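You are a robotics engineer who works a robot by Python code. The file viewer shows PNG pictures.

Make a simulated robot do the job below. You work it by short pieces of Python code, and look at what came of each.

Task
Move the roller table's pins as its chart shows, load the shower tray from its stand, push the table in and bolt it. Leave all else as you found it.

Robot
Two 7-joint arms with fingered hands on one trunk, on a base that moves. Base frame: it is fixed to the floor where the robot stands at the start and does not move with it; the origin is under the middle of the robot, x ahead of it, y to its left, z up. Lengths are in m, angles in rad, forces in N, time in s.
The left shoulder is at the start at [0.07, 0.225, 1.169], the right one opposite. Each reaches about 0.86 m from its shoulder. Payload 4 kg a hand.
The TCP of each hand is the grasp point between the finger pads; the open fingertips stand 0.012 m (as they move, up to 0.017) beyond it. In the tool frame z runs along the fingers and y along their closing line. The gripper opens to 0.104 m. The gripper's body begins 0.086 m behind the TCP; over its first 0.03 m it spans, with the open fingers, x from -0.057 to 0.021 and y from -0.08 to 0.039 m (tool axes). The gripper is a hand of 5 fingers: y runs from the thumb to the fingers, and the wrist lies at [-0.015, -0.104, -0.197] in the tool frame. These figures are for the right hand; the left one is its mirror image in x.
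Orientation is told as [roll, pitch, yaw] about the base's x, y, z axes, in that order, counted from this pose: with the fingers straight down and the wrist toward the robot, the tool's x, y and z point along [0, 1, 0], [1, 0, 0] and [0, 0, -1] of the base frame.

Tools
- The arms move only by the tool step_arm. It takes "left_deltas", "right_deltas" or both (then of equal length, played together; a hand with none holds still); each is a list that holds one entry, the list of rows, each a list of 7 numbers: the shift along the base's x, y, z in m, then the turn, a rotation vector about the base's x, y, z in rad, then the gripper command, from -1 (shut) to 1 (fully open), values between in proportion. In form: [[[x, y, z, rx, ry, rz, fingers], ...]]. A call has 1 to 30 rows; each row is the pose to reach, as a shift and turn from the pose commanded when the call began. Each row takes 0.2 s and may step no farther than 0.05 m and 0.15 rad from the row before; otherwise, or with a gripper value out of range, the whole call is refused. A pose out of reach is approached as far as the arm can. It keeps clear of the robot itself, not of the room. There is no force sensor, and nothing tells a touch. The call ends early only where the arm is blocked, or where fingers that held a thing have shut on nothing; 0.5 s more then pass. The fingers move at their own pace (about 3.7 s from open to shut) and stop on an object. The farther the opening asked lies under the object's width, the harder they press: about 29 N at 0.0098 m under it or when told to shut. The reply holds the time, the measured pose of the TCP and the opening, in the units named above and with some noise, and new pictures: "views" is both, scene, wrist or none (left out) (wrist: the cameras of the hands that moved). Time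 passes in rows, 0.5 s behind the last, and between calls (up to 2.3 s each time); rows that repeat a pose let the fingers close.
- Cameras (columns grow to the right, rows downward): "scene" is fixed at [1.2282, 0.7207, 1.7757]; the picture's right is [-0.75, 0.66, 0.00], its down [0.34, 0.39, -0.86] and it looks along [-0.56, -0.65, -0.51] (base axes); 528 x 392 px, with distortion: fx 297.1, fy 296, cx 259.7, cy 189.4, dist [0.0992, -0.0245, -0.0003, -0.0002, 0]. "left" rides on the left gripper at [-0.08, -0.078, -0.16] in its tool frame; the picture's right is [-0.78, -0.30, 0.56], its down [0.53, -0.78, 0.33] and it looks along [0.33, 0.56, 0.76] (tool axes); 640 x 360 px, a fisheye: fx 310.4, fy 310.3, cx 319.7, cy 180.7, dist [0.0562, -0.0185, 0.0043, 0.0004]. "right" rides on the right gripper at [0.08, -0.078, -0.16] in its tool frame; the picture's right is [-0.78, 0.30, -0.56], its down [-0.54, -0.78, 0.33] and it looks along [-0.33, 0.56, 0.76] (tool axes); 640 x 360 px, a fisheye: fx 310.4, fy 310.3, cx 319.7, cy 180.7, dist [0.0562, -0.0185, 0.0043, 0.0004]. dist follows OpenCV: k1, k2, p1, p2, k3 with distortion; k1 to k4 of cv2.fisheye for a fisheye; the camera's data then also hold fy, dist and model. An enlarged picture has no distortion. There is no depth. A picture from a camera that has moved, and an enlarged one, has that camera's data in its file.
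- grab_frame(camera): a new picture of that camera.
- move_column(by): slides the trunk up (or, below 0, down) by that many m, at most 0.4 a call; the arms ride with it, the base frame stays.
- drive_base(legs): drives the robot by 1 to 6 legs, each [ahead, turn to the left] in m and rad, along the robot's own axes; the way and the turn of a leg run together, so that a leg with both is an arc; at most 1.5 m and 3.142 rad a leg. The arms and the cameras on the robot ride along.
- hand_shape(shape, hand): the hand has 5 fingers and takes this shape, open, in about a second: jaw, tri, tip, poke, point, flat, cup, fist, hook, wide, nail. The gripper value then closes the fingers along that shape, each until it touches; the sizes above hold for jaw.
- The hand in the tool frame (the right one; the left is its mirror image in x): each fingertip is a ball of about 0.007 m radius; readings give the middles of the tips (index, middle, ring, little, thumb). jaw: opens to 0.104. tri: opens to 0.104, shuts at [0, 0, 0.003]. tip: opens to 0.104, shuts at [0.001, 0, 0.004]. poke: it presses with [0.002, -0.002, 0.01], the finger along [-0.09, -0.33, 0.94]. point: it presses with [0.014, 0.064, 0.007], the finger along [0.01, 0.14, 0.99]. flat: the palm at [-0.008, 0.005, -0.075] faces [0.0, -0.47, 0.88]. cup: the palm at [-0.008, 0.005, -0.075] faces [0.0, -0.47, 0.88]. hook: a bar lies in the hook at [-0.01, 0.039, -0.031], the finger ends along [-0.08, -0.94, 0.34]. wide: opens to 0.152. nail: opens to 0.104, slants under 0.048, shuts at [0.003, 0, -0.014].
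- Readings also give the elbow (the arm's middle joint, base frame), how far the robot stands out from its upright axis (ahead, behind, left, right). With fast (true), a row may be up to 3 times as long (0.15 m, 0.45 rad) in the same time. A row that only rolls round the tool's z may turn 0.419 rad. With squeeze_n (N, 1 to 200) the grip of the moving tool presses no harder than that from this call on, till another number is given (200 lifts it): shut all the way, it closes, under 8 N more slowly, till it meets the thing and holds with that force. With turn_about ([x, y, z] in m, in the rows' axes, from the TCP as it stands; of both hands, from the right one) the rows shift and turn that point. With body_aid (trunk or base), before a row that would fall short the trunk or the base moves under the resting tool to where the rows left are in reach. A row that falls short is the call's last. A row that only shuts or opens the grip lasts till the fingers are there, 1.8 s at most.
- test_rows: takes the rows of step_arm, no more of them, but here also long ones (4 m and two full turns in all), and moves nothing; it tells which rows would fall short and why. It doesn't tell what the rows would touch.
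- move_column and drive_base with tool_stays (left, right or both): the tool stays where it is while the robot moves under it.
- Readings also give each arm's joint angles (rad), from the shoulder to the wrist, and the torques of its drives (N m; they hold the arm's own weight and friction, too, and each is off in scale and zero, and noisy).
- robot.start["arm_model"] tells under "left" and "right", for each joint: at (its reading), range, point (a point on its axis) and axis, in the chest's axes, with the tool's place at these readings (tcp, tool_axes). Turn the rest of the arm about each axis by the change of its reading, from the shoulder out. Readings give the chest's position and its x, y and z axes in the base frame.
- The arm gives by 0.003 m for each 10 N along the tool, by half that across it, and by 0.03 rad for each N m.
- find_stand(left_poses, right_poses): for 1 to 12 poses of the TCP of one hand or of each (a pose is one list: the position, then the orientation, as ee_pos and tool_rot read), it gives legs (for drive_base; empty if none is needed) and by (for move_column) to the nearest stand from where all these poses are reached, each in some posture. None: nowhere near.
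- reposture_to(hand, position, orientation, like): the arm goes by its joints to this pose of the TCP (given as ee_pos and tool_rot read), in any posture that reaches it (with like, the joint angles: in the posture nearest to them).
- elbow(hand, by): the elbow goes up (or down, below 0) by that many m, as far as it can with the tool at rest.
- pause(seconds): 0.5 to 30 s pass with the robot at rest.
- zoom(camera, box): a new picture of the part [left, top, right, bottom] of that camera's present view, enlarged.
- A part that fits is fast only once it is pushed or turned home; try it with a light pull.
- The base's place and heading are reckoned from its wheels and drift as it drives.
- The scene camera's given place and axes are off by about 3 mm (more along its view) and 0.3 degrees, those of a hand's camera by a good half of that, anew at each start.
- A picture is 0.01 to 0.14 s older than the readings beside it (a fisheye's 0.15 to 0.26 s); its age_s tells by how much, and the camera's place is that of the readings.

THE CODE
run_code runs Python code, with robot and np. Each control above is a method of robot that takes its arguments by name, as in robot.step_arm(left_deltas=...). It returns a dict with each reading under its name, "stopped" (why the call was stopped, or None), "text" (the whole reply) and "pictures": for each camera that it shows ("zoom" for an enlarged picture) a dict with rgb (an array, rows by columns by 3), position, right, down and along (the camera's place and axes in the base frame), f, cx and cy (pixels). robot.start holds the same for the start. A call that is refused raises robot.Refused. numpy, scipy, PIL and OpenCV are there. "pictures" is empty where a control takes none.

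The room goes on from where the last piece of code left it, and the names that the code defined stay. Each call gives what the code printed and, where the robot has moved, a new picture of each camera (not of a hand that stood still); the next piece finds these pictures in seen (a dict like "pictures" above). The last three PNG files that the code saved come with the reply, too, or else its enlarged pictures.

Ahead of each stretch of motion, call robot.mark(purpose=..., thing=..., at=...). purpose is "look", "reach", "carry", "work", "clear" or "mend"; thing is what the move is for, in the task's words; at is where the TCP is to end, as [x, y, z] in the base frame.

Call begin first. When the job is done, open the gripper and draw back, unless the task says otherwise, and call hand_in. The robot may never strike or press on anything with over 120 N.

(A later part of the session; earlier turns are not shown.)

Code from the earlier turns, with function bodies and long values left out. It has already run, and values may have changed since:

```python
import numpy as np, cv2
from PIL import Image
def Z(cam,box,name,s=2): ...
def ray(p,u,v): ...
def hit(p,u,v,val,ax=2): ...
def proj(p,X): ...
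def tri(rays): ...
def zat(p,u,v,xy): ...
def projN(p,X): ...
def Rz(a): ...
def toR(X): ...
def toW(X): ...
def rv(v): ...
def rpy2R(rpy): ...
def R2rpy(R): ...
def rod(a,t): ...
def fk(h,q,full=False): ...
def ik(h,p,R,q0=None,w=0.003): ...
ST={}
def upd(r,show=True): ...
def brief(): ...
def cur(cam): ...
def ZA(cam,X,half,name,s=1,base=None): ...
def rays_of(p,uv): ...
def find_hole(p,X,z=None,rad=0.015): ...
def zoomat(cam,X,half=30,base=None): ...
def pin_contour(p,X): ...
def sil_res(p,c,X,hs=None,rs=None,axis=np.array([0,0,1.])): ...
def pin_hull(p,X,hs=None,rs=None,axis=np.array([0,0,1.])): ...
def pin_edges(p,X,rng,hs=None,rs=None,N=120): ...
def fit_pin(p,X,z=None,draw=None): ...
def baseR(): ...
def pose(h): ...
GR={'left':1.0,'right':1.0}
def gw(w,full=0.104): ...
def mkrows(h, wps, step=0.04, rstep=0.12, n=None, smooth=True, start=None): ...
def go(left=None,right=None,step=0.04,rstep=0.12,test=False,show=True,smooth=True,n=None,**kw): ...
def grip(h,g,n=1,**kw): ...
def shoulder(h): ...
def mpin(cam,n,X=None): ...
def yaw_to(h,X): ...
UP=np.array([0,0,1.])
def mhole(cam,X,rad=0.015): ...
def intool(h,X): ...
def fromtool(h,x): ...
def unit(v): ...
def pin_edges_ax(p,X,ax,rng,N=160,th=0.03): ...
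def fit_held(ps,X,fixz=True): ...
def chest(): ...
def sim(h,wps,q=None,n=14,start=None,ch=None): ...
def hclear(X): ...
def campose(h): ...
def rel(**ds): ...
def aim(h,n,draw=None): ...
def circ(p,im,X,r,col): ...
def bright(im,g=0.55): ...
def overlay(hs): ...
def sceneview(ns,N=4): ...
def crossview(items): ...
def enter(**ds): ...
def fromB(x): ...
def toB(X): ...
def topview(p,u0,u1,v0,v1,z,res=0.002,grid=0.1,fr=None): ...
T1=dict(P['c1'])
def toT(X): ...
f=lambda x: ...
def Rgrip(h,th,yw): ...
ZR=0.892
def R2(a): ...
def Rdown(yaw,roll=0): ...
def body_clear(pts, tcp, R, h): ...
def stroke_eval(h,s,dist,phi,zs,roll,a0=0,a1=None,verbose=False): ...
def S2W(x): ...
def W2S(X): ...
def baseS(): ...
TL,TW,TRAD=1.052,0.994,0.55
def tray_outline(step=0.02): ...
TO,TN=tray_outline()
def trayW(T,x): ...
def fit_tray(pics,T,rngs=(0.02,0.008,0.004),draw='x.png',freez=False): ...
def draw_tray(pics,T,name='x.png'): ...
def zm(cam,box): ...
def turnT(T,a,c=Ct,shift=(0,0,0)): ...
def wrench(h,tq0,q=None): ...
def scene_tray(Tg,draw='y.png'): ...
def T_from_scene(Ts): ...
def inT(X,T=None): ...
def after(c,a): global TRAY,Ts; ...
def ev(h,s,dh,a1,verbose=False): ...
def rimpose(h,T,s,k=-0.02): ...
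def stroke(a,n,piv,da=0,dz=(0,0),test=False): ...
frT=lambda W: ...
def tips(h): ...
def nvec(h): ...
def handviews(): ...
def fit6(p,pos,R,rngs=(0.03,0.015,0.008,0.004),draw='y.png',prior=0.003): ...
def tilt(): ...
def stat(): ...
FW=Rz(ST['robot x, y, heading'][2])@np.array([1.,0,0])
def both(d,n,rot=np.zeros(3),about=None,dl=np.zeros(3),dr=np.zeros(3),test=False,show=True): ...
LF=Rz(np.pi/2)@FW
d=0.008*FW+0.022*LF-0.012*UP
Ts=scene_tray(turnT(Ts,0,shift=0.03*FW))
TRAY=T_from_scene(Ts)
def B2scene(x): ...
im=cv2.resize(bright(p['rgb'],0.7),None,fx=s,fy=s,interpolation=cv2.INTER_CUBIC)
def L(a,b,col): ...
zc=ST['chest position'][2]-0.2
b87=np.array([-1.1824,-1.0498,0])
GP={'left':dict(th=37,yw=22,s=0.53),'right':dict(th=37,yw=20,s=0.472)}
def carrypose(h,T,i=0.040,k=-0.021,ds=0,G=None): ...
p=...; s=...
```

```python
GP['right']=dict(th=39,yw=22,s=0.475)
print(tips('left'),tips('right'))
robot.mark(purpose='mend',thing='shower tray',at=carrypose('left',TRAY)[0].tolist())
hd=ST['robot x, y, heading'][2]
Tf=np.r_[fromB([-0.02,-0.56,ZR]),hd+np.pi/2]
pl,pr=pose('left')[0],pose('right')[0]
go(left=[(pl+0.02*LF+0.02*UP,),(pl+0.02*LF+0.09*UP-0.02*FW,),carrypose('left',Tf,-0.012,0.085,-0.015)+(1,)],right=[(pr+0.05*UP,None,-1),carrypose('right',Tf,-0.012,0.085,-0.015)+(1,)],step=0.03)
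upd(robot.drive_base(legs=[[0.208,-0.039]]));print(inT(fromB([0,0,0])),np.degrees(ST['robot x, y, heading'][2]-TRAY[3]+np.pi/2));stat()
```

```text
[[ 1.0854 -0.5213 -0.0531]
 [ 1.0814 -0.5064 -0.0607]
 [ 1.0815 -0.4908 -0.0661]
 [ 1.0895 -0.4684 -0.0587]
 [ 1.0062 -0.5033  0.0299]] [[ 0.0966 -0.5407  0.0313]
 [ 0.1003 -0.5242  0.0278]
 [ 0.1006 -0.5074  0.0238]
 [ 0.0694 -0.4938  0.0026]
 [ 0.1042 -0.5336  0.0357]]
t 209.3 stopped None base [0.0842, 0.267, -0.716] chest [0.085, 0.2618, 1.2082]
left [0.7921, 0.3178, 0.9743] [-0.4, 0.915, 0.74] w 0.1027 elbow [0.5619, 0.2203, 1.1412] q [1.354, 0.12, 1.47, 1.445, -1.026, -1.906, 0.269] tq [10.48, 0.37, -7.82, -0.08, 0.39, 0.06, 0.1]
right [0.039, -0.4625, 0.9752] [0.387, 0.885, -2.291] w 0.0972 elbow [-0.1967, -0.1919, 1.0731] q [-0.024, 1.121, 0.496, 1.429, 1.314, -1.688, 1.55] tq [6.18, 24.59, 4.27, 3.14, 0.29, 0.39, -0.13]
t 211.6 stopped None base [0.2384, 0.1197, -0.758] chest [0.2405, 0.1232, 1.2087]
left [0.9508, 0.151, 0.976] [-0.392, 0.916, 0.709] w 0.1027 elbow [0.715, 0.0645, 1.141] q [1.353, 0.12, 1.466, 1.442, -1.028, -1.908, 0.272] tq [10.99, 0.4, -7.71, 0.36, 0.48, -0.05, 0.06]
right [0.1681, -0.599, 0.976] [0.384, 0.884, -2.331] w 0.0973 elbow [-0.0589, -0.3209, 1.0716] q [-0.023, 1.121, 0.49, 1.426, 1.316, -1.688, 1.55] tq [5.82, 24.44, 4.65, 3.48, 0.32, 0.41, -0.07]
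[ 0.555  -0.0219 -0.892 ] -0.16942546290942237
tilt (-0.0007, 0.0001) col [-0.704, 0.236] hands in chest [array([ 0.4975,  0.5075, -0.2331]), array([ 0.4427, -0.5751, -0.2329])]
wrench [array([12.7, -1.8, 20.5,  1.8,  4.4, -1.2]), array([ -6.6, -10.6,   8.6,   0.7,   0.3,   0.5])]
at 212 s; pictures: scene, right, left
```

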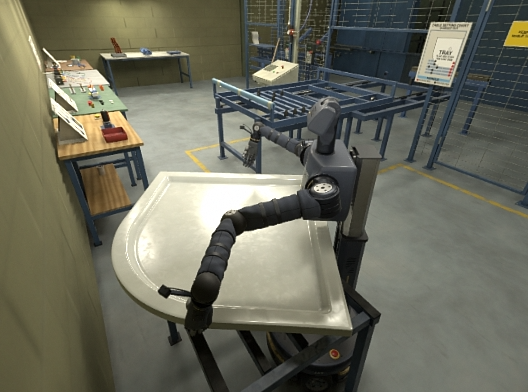

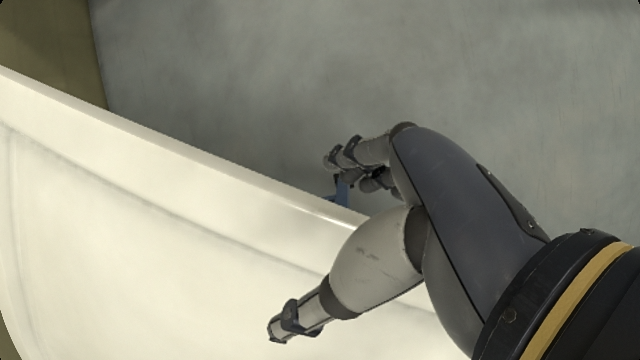

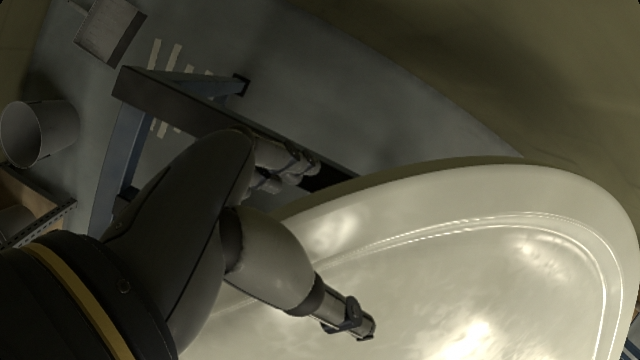

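```python
p,R=carrypose('left',TRAY,-0.012,0.17,-0.015)
go(left=[(p,R)],show=False)
upd(robot.reposture_to(hand='left',position=p.tolist(),orientation=R2rpy(R).tolist(),like=[0.35,1.3,-0.05,1.45,1.45,-1.5,1.7]))
T,n,e=fit_tray([cur('left'),cur('right')],TRAY,draw=None);print(inT(T[:3]),T[3]-TRAY[3],n,e)
def rimviews():
    frT=lambda W:trayW(TRAY,W)
    a=topview(zm('left',[260,60,460,260]),0.93,1.11,-0.70,-0.46,0,res=0.0004,grid=0.02,fr=frT);b=topview(zm('right',[180,60,380,260]),-0.06,0.12,-0.64,-0.40,0,res=0.0004,grid=0.02,fr=frT)
    for x,y,_ in TO:
        if x>0.9: cv2.circle(a,(int((x-0.93)/0.0004),int((-0.46-y)/0.0004)),2,(0,255,0),-1)
    Image.fromarray(np.hstack([a[:590],b[:590]])).save('z.png')
rimviews();draw_tray([cur('left'),cur('right')],TRAY);Ts2=scene_tray(Ts)
```

```text
t 219.7 stopped None base [0.2384, 0.1197, -0.758] chest [0.2406, 0.1224, 1.2079]
left [0.9455, 0.1509, 1.0617] [-0.385, 0.922, 0.702] w 0.1027 elbow [0.7035, 0.4383, 1.1567] q [0.517, 1.37, -0.173, 1.456, 1.632, -1.628, 1.705] tq [6.2, 8.74, 7.44, 0.29, 0.25, 0.48, 0.09]
right [0.1679, -0.6011, 0.9752] [0.381, 0.886, -2.329] w 0.0973 elbow [-0.0607, -0.3213, 1.0728] q [-0.023, 1.124, 0.49, 1.428, 1.319, -1.688, 1.552] tq [6.15, 25.04, 4.61, 3.5, 0.33, 0.42, -0.07]
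[ 0.0126 -0.0056  0.    ] 0.005212274786843829 [45, 7] 0.00011755540520945207
scene: C [ 0.6043 -0.1401  0.892 ] yaw 55.67804256084091 [111] 0.00014643425375174463
at 221 s; pictures: scene, left, z.png, x.png, y.png
```

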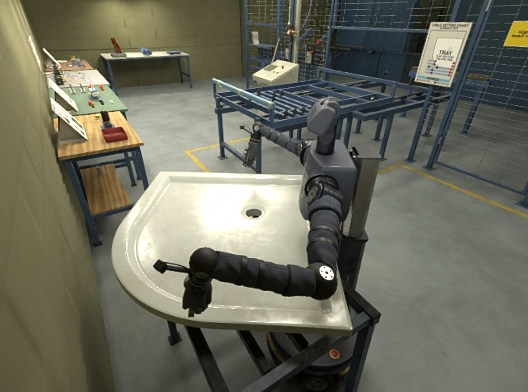

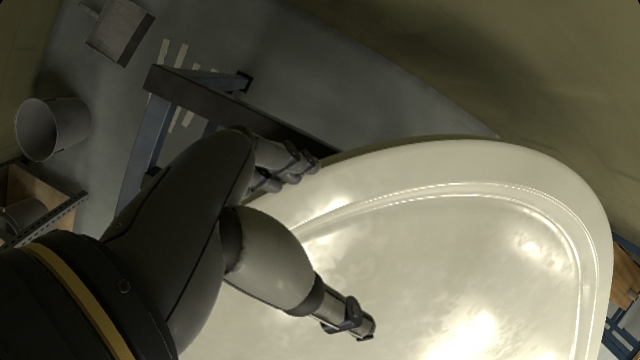

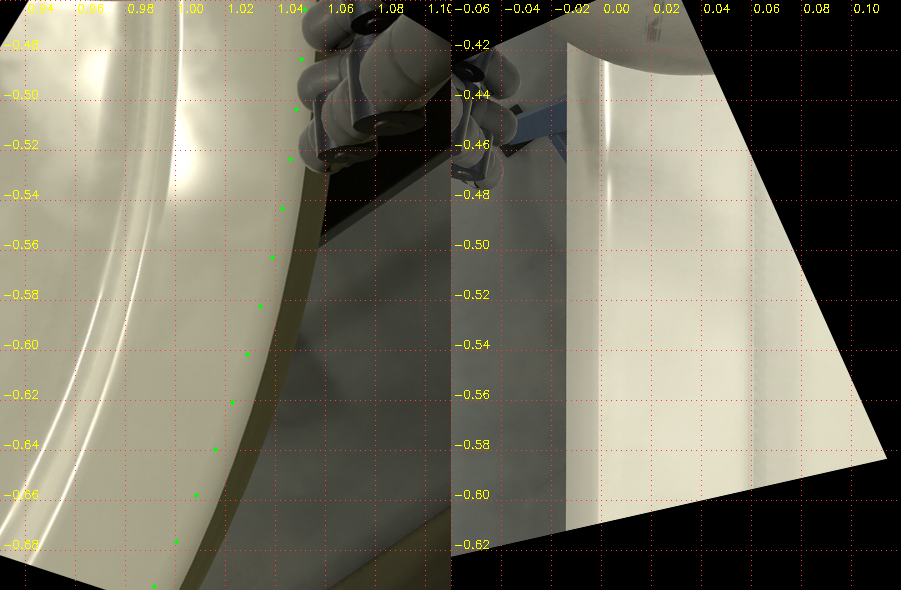

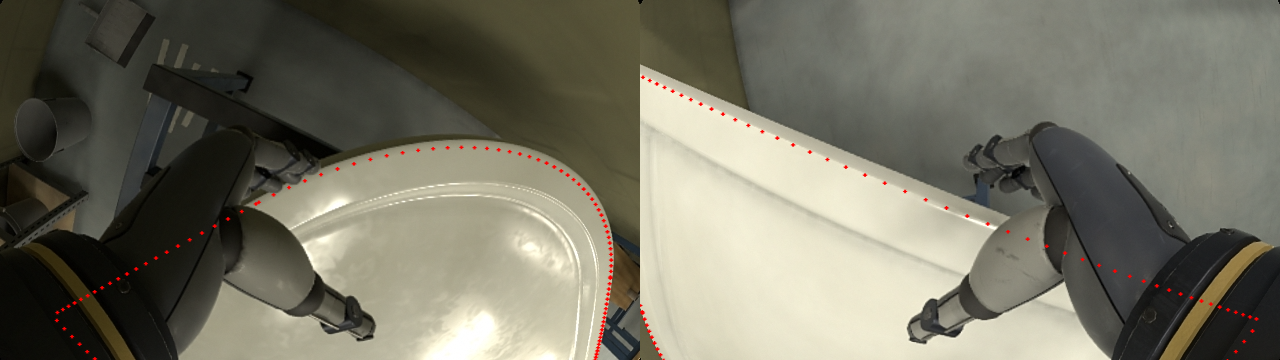

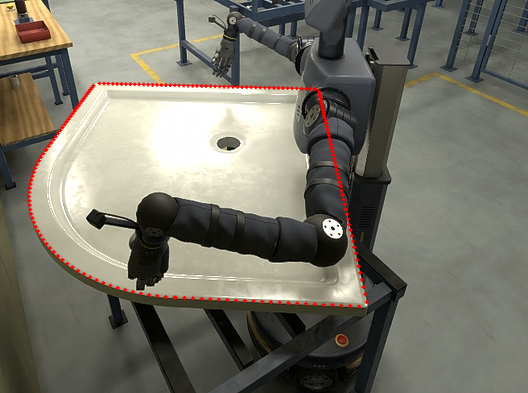

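```python
TRAY=np.r_[trayW(TRAY,[0.003,-0.006,0]),TRAY[3]]
robot.mark(purpose='reach',thing='shower tray',at=carrypose('left',TRAY)[0].tolist())
go(**{h:[carrypose(h,TRAY,-0.008,0.03,-0.015),carrypose(h,TRAY,0.002,0.003,-0.013)+(gw(0.1),),carrypose(h,TRAY,0.022,-0.011,-0.007)+(gw(0.092),)] for h in GR},step=0.035)
TQ0={h:np.array(ST[h+'_joint torques']) for h in GR}
go(**{h:[carrypose(h,TRAY,0.045,-0.022)] for h in GR},step=0.012,show=False);stat();print([inT(pose(h)[0]) for h in GR])
grip('both',-1,n=2);stat()
print(tips('left'),tips('right'));handviews()
```

```text
t 222.4 stopped None base [0.2384, 0.1197, -0.758] chest [0.2406, 0.1224, 1.2079]
left [0.9355, 0.1184, 0.8804] [-0.386, 0.928, 0.706] w 0.094 elbow [0.69, 0.4225, 1.0883] q [0.244, 1.185, -0.246, 1.428, 1.491, -1.271, 1.648] tq [6.35, 9.48, 7.37, 1.32, 0.25, 0.43, 0.12]
right [0.2018, -0.5781, 0.882] [0.381, 0.886, -2.329] w 0.0927 elbow [-0.0472, -0.295, 1.0284] q [-0.061, 0.967, 0.386, 1.475, 1.201, -1.529, 1.564] tq [6.1, 21.68, 4.13, 3.79, 0.3, 0.43, -0.1]
tilt (-0.0005, 0.0006) col [-0.704, 0.236] hands in chest [array([ 0.5143,  0.4487, -0.3352]), array([ 0.4592, -0.5183, -0.3359])]
wrench [array([ 1.2, -4.4, -0.4, -0.2, -0. ,  0. ]), array([ 1.4, 11. , -2.9,  0.1, -0.4, -0.7])]
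[array([ 1.0043, -0.5286, -0.0183]), array([ 0.0374, -0.4722, -0.0196])]
t 227.3 stopped None base [0.2384, 0.1197, -0.758] chest [0.2403, 0.1214, 1.2074]
left [0.9202, 0.0978, 0.8728] [-0.391, 0.925, 0.69] w 0.0559 elbow [0.6887, 0.4207, 1.0783] q [0.253, 1.155, -0.271, 1.471, 1.449, -1.257, 1.696] tq [6.03, 8.02, 7.42, 1.97, 0.77, 0.53, 0.18]
right [0.2196, -0.5678, 0.8692] [0.386, 0.889, -2.31] w 0.0404 elbow [-0.0424, -0.2928, 1.0152] q [-0.052, 0.935, 0.346, 1.51, 1.18, -1.511, 1.587] tq [6.27, 17.93, 3.3, 5.82, 2.14, 0.28, 0.4]
tilt (-0.0, 0.001) col [-0.704, 0.236] hands in chest [array([ 0.5108,  0.449 , -0.3351]), array([ 0.4579, -0.5159, -0.3377])]
wrench [array([ 0.4, -2.1, -0.4, -0.2, -0.1,  0.1]), array([-0.6,  8.9,  0.6,  0.2, -0.3, -0.8])]
[[ 1.0288 -0.5387 -0.0605]
 [ 1.0049 -0.5183 -0.0329]
 [ 1.0145 -0.5025 -0.048 ]
 [ 1.0433 -0.4855 -0.0625]
 [ 0.9798 -0.5258  0.0084]] [[ 0.022  -0.4814 -0.0456]
 [ 0.0359 -0.4645 -0.0363]
 [ 0.032  -0.4482 -0.0466]
 [ 0.0003 -0.4261 -0.0662]
 [ 0.0634 -0.4736  0.0033]]
at 227 s; pictures: scene, right, left, x.png
```

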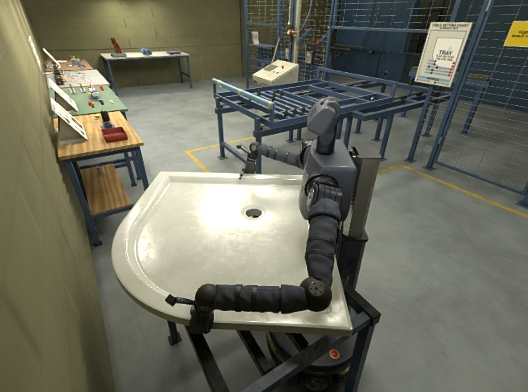

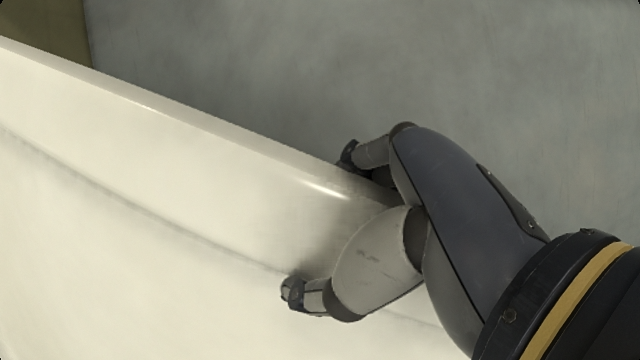

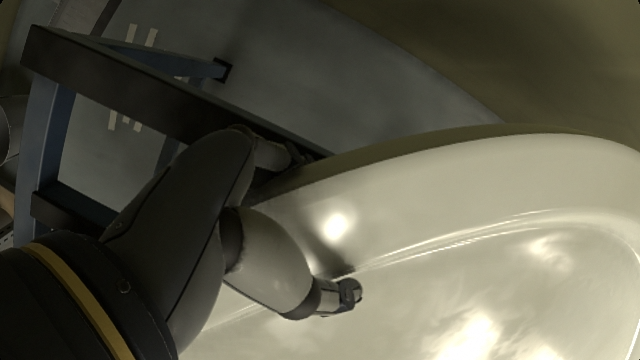

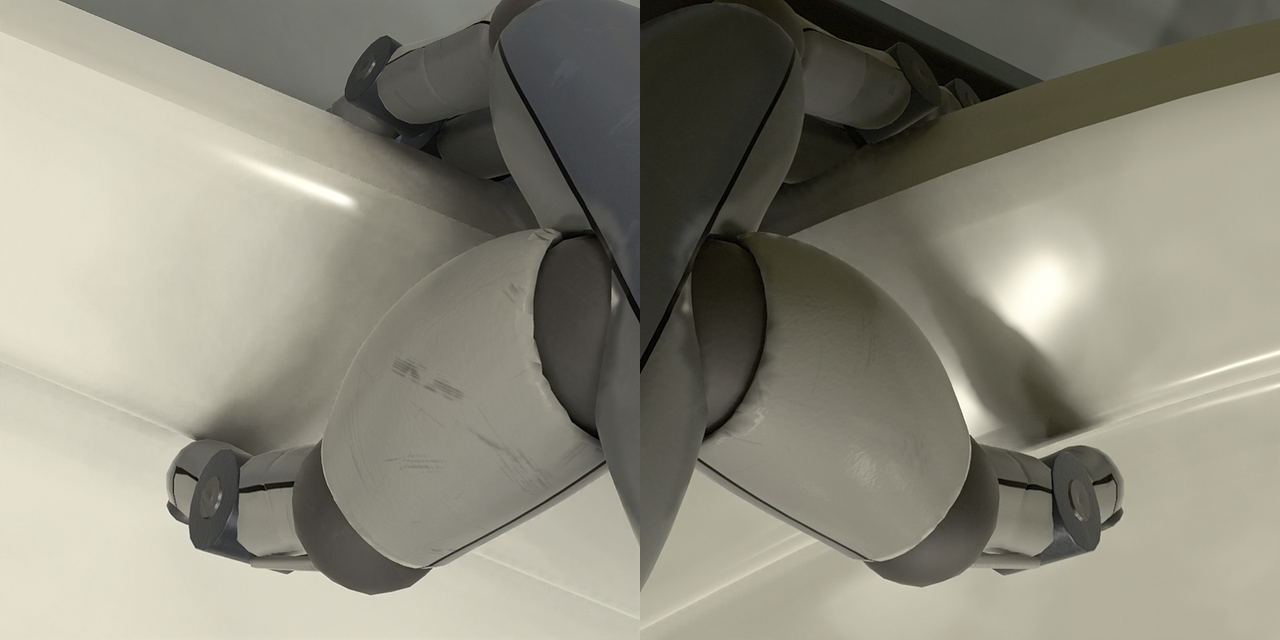

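```python
import inspect
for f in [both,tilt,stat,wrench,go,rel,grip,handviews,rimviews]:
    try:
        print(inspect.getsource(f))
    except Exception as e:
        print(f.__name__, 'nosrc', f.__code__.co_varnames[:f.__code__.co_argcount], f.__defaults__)
print(stat())
print(ST.keys())
print(ST['text'] if 'text' in ST else '')
```

```text
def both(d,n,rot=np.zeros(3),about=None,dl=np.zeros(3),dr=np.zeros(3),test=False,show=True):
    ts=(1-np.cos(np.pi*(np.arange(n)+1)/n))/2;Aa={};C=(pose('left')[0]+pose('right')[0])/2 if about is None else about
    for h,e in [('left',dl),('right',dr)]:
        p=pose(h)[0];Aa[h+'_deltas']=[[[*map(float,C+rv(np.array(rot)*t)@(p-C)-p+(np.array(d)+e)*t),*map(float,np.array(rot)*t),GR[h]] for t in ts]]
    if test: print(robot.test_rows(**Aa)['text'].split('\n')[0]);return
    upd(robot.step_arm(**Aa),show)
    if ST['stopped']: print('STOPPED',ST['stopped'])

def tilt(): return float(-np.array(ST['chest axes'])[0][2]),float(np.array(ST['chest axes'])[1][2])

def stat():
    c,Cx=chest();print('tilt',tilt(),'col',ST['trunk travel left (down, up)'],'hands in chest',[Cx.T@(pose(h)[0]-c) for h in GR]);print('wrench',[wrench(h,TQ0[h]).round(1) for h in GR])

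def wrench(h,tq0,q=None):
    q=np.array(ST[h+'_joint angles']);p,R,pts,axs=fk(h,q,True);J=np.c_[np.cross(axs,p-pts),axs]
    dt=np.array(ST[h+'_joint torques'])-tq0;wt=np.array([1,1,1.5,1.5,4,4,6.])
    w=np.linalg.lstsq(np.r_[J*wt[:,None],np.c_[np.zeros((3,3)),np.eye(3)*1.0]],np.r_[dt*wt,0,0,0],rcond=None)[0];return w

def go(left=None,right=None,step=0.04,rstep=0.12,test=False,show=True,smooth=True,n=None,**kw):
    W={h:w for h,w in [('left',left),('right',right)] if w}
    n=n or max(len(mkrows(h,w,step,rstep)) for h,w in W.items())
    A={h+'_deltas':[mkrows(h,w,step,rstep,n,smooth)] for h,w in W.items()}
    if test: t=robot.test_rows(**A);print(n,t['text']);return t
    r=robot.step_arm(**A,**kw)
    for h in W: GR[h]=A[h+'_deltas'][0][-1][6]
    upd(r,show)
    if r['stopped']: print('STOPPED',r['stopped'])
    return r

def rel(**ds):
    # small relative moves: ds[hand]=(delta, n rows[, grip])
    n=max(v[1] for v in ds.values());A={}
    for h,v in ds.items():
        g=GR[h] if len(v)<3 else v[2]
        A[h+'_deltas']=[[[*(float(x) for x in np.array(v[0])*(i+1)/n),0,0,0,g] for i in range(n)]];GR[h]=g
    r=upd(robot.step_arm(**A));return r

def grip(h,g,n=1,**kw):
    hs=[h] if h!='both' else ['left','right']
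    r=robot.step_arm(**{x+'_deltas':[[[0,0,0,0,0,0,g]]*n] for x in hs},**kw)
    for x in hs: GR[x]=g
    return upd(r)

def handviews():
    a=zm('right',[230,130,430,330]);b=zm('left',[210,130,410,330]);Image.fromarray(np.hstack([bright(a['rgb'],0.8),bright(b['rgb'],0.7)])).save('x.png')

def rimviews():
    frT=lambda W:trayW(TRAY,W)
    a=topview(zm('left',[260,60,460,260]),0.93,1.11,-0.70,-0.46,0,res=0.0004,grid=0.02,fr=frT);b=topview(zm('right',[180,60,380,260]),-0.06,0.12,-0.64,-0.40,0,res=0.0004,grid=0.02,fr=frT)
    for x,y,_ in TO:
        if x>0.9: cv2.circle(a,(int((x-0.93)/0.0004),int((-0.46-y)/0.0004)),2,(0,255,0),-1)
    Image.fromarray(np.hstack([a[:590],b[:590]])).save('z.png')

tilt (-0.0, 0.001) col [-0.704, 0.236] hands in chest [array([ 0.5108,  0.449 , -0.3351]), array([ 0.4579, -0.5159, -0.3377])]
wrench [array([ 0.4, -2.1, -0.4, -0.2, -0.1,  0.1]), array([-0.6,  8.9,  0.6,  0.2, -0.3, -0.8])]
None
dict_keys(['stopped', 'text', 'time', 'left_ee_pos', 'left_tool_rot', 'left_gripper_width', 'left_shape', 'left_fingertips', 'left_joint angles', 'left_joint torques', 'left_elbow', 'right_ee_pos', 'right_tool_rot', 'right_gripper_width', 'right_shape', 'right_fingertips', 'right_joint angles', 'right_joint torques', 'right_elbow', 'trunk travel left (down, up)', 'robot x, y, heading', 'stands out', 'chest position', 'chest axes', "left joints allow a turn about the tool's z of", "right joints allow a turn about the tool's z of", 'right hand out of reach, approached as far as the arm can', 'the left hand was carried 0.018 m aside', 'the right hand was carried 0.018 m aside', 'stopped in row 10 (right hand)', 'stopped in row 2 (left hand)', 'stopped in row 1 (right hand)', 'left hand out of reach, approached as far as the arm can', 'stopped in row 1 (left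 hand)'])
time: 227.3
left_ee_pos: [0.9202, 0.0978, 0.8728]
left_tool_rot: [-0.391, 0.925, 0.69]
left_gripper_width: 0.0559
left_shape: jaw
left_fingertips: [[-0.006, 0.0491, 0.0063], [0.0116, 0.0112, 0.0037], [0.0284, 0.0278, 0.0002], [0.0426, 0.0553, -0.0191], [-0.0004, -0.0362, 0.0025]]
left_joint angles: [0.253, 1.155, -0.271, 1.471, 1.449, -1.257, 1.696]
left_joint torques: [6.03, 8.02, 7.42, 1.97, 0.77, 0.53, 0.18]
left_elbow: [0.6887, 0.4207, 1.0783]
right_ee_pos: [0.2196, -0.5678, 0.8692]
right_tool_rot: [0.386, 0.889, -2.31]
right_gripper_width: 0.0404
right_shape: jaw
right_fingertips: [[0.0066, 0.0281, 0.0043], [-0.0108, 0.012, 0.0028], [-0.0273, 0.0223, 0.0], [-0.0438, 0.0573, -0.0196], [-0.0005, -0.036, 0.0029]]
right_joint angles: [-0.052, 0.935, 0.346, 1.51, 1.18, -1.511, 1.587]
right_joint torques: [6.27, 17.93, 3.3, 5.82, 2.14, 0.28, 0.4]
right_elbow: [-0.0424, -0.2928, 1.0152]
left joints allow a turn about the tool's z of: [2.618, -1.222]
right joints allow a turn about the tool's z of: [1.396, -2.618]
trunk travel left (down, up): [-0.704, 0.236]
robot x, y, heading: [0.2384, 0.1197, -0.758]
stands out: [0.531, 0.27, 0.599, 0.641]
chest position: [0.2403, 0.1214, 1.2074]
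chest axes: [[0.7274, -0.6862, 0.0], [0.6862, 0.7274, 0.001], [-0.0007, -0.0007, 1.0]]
at 227 s; pictures: none, as the robot has not moved
```

```python
c,Cx=chest();FW=Cx[:,0].copy();FW[2]=0;FW/=np.linalg.norm(FW);LF=np.array([-FW[1],FW[0],0]);print(FW,LF)
robot.mark(purpose="carry",thing="shower tray",at=[float(x) for x in pose('left')[0]+UP*0.08])
both(UP*0.016,8,dl=-LF*0.003,dr=LF*0.003)
stat();print(tips('left'),tips('right'))
handviews()
```

```text
[ 0.7274 -0.6862  0.    ] [0.6862 0.7274 0.    ]
t 229.4 stopped None base [0.2383, 0.1197, -0.758] chest [0.2433, 0.1184, 1.2073]
left [0.9207, 0.0958, 0.8769] [-0.395, 0.956, 0.686] w 0.0476 elbow [0.6892, 0.4249, 1.0793] q [0.237, 1.166, -0.248, 1.47, 1.492, -1.264, 1.679] tq [12.85, 9.24, 15.78, 10.44, 4.24, 2.23, 0.15]
right [0.2225, -0.5668, 0.8715] [0.383, 0.918, -2.305] w 0.0353 elbow [-0.0423, -0.2906, 1.0161] q [-0.059, 0.934, 0.368, 1.511, 1.206, -1.531, 1.576] tq [16.03, 25.38, 8.64, 16.01, 7.22, 1.43, 0.55]
tilt (0.0046, 0.0017) col [-0.704, 0.236] hands in chest [array([ 0.5098,  0.4478, -0.3288]), array([ 0.4566, -0.5133, -0.3328])]
wrench [array([ -5.5, -14.8,  22.9,   0.8,  -1.3,   1.1]), array([-0.4, 23.9, 31.1, -0.6,  0.1, -1.3])]
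[[ 1.0227 -0.5387 -0.054 ]
 [ 1.0055 -0.5203 -0.0316]
 [ 1.0108 -0.5042 -0.0414]
 [ 1.0426 -0.4864 -0.0615]
 [ 0.9824 -0.5282  0.0076]] [[ 0.0259 -0.4817 -0.0417]
 [ 0.0382 -0.4659 -0.0351]
 [ 0.0351 -0.4495 -0.0425]
 [ 0.0013 -0.4281 -0.0663]
 [ 0.0629 -0.4758  0.0043]]
at 229 s; pictures: scene, right, left, x.png
```

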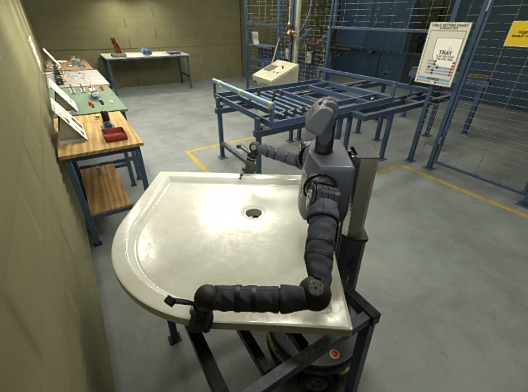

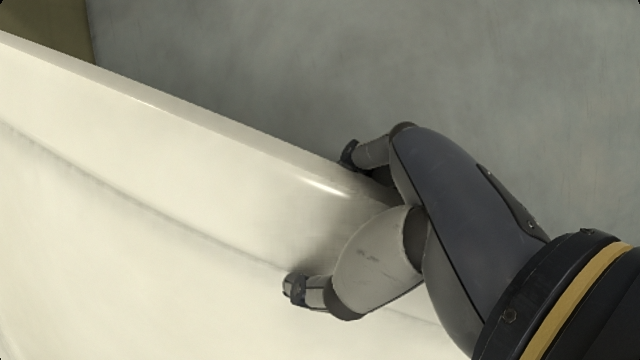

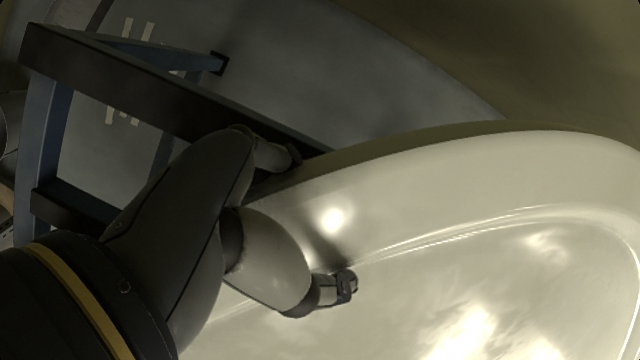

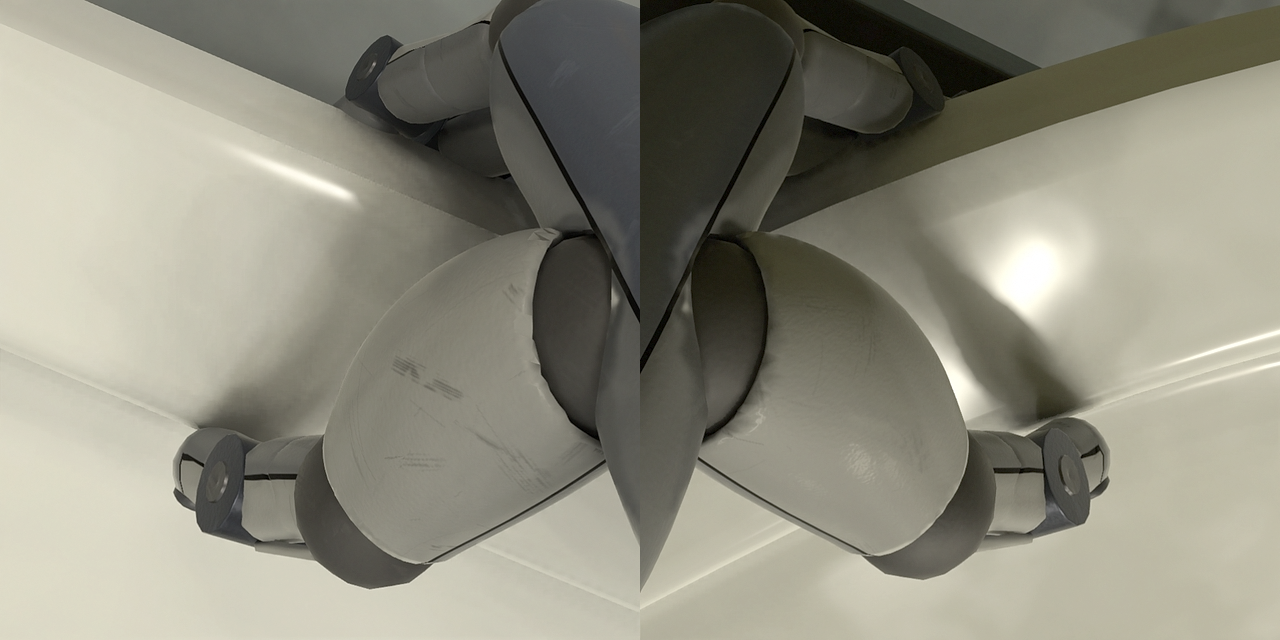

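```python
both(UP*0.016,8)
stat();print(tips('left'),tips('right'))
handviews()
```

```text
t 231.1 stopped None base [0.2384, 0.1197, -0.758] chest [0.2477, 0.113, 1.2079]
left [0.9218, 0.0963, 0.8815] [-0.395, 0.982, 0.673] w 0.0455 elbow [0.6894, 0.427, 1.0849] q [0.223, 1.176, -0.227, 1.466, 1.531, -1.271, 1.656] tq [19.05, 12.8, 24.47, 16.15, 7.39, 2.91, 0.19]
right [0.225, -0.5659, 0.8733] [0.375, 0.936, -2.31] w 0.0341 elbow [-0.0417, -0.2872, 1.0162] q [-0.066, 0.93, 0.387, 1.515, 1.223, -1.55, 1.574] tq [24.95, 36.22, 15.1, 22.36, 9.88, 2.85, 0.68]
tilt (0.01, 0.0013) col [-0.704, 0.236] hands in chest [array([ 0.5051,  0.4499, -0.3219]), array([ 0.4526, -0.5099, -0.3294])]
wrench [array([-14.2, -20.9,  47.1,   1.2,  -2. ,   1.9]), array([ 1.9, 26.4, 58.6, -1.3,  1. , -1.3])]
[[ 1.0251 -0.5393 -0.0506]
 [ 1.0081 -0.5205 -0.029 ]
 [ 1.0142 -0.5054 -0.0372]
 [ 1.045  -0.4872 -0.0589]
 [ 0.9882 -0.5297  0.0102]] [[ 0.027  -0.4833 -0.0422]
 [ 0.0402 -0.4667 -0.0335]
 [ 0.036  -0.4502 -0.041 ]
 [ 0.0018 -0.4292 -0.0654]
 [ 0.0646 -0.4752  0.0047]]
at 231 s; pictures: scene, left, x.png
```

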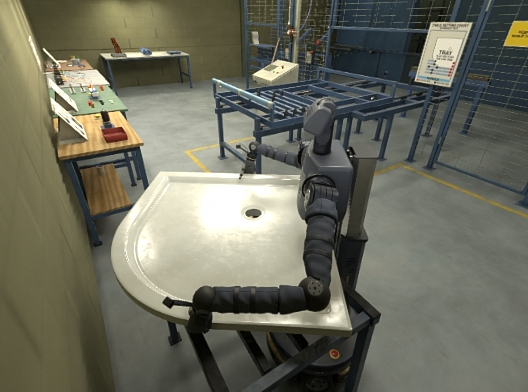

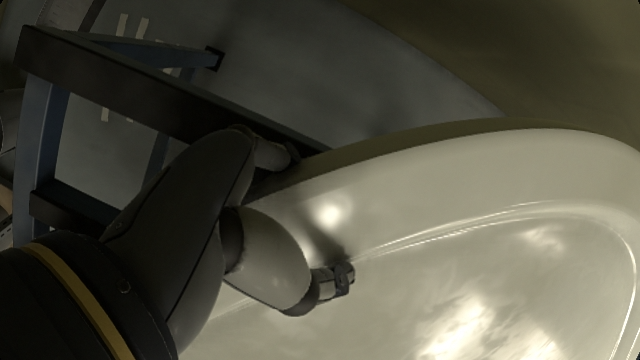

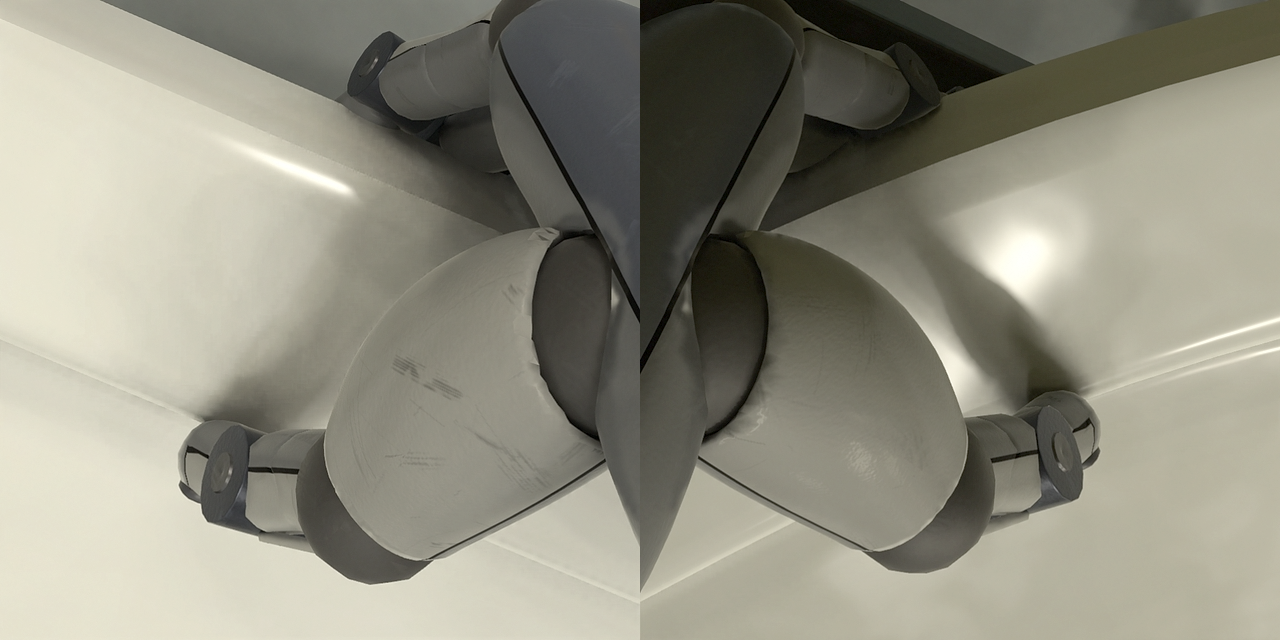

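```python
sc=zm('scene',[90,130,470,392])
pos6,R6=fit6(sc,Ts[:3],Rz(Ts[3]),rngs=(0.02,0.01,0.006,0.004))
print(pos6,np.arctan2(R6[1,0],R6[0,0]))
Z('scene',[150,290,260,372],'s1',2);Z('scene',[290,270,400,352],'s2',2)
```

```text
n 146 res 0.00034 COM [ 0.6002 -0.1639  0.8932] slope x,y [-0.0009  0.0011] corner z [0.8942 0.8932 0.8931 0.8924]
[-0.122  -0.2936  0.8942] 0.7981534758483478
at 231 s; pictures: y.png, s1.png, s2.png
```

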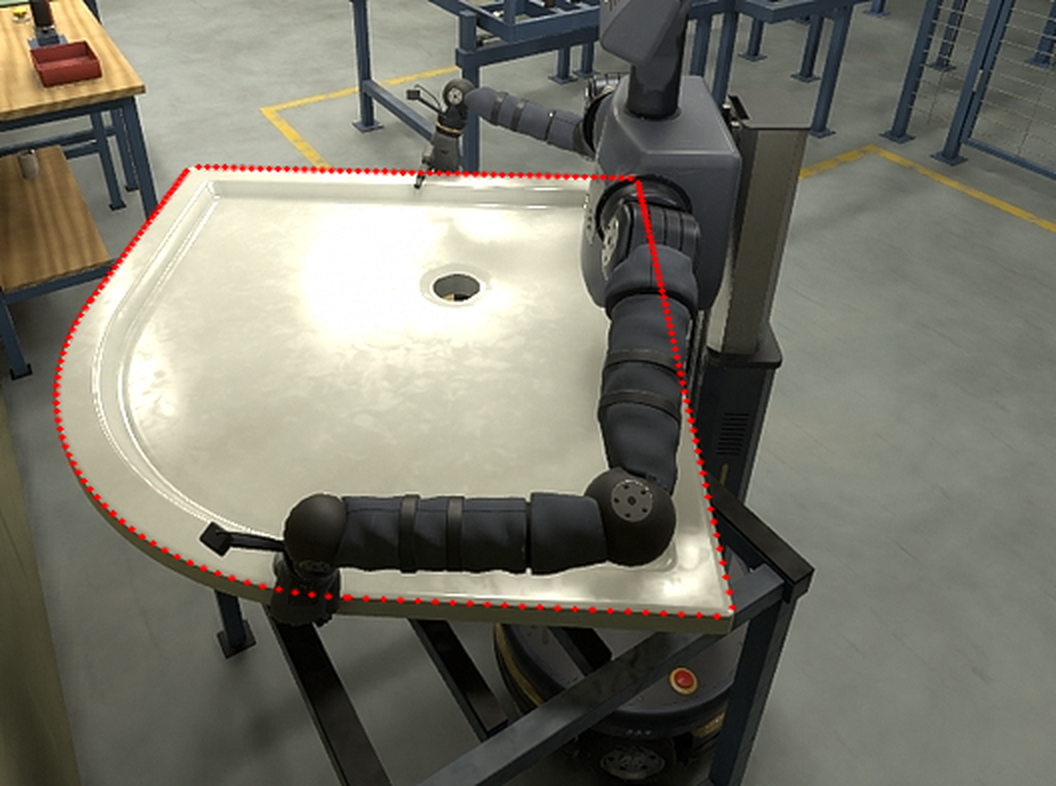

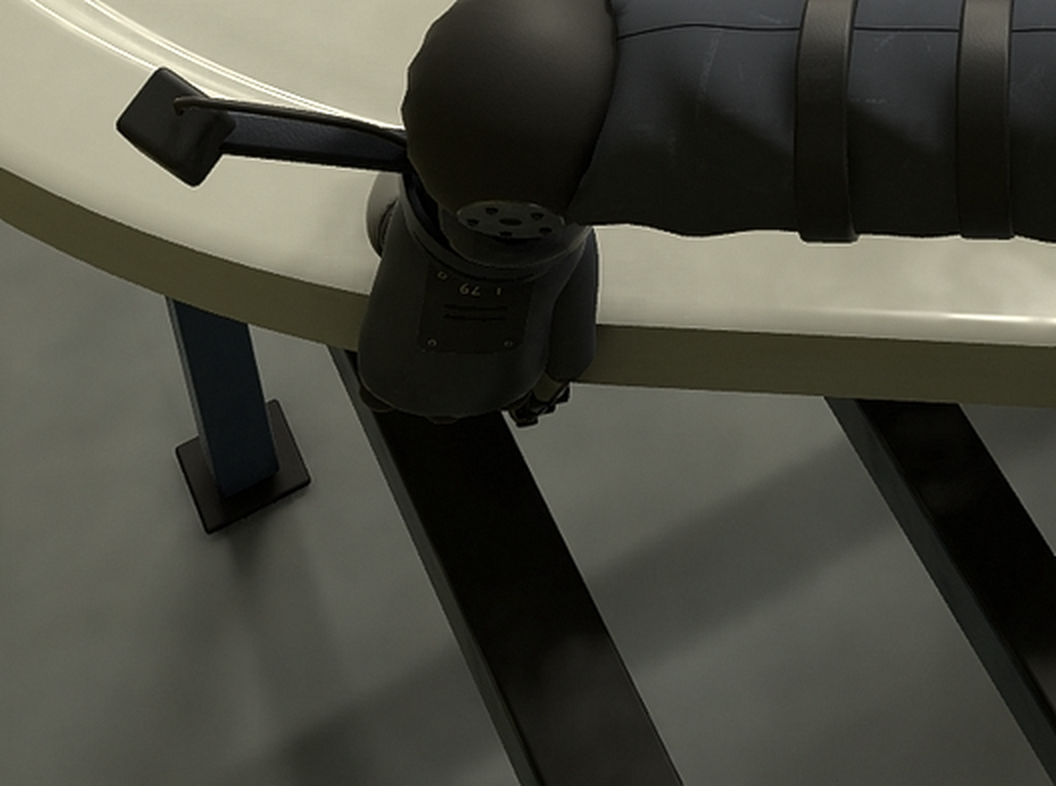

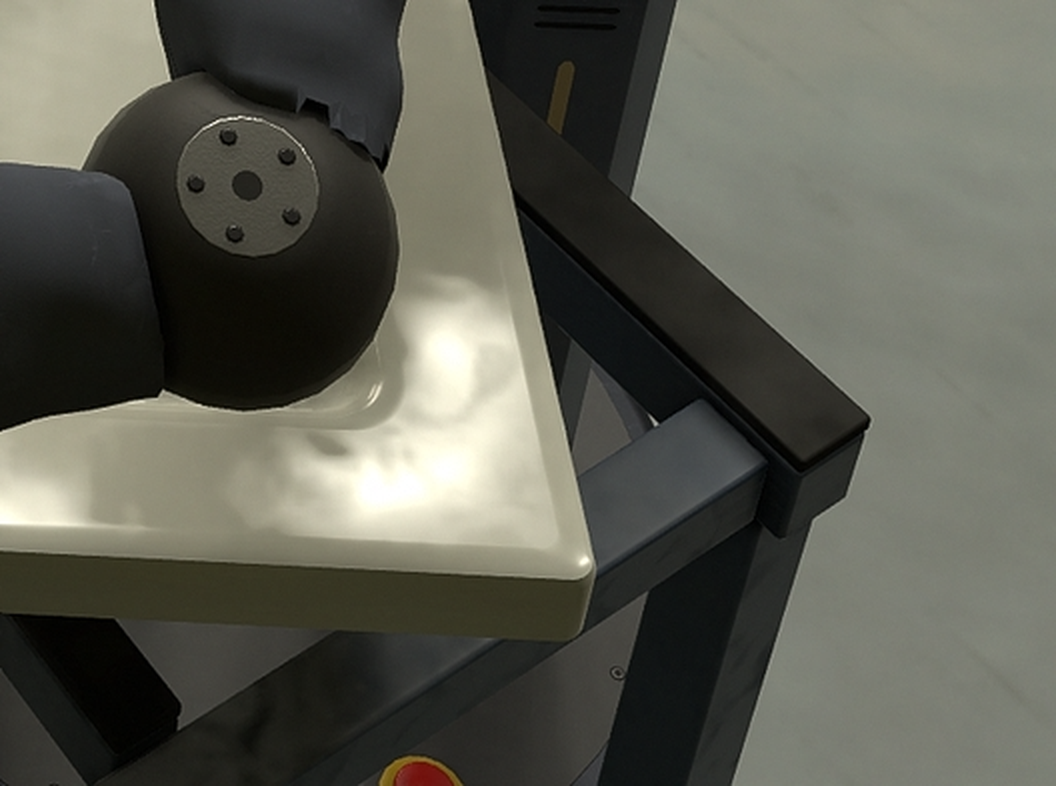

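```python
both(UP*0.004,4)
stat()
sc=zm('scene',[90,130,470,392])
pos6,R6=fit6(sc,pos6,R6,rngs=(0.02,0.01,0.006,0.004));print(pos6,np.arctan2(R6[1,0],R6[0,0]))
```

```text
t 231.9 stopped stopped in row 2 (right hand): the arm was blocked; the commanded pose is now the measured one base [0.2386, 0.1195, -0.758] chest [0.2451, 0.1186, 1.209]
left [0.9215, 0.1007, 0.8798] [-0.461, 1.023, 0.605] w 0.0436 elbow [0.689, 0.4226, 1.0791] q [0.215, 1.154, -0.211, 1.417, 1.574, -1.262, 1.583] tq [6.82, 9.16, 7.85, 6.67, 2.11, -1.0, 0.08]
right [0.2224, -0.5622, 0.872] [0.403, 0.959, -2.257] w 0.0315 elbow [-0.0412, -0.2904, 1.0155] q [-0.054, 0.923, 0.377, 1.473, 1.246, -1.539, 1.517] tq [7.84, 24.09, 5.83, 8.51, 2.8, -0.64, 0.36]
STOPPED stopped in row 2 (right hand): the arm was blocked; the commanded pose is now the measured one
tilt (0.0044, 0.0) col [-0.703, 0.237] hands in chest [array([ 0.506 ,  0.4508, -0.327 ]), array([ 0.4518, -0.5111, -0.335 ])]
wrench [array([ -9.8, -11.3,  10.1,   1.1,   0. ,   0.8]), array([-7.7, 10.4, 15.1, -0.6,  0.3, -1. ])]
n 144 res 0.00031 COM [ 0.5999 -0.1629  0.8934] slope x,y [-0.0009  0.0014] corner z [0.8945 0.8936 0.8931 0.8926]
[-0.1222 -0.2923  0.8945] 0.7977258713459962
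at 232 s; pictures: scene, right, left, y.png
```

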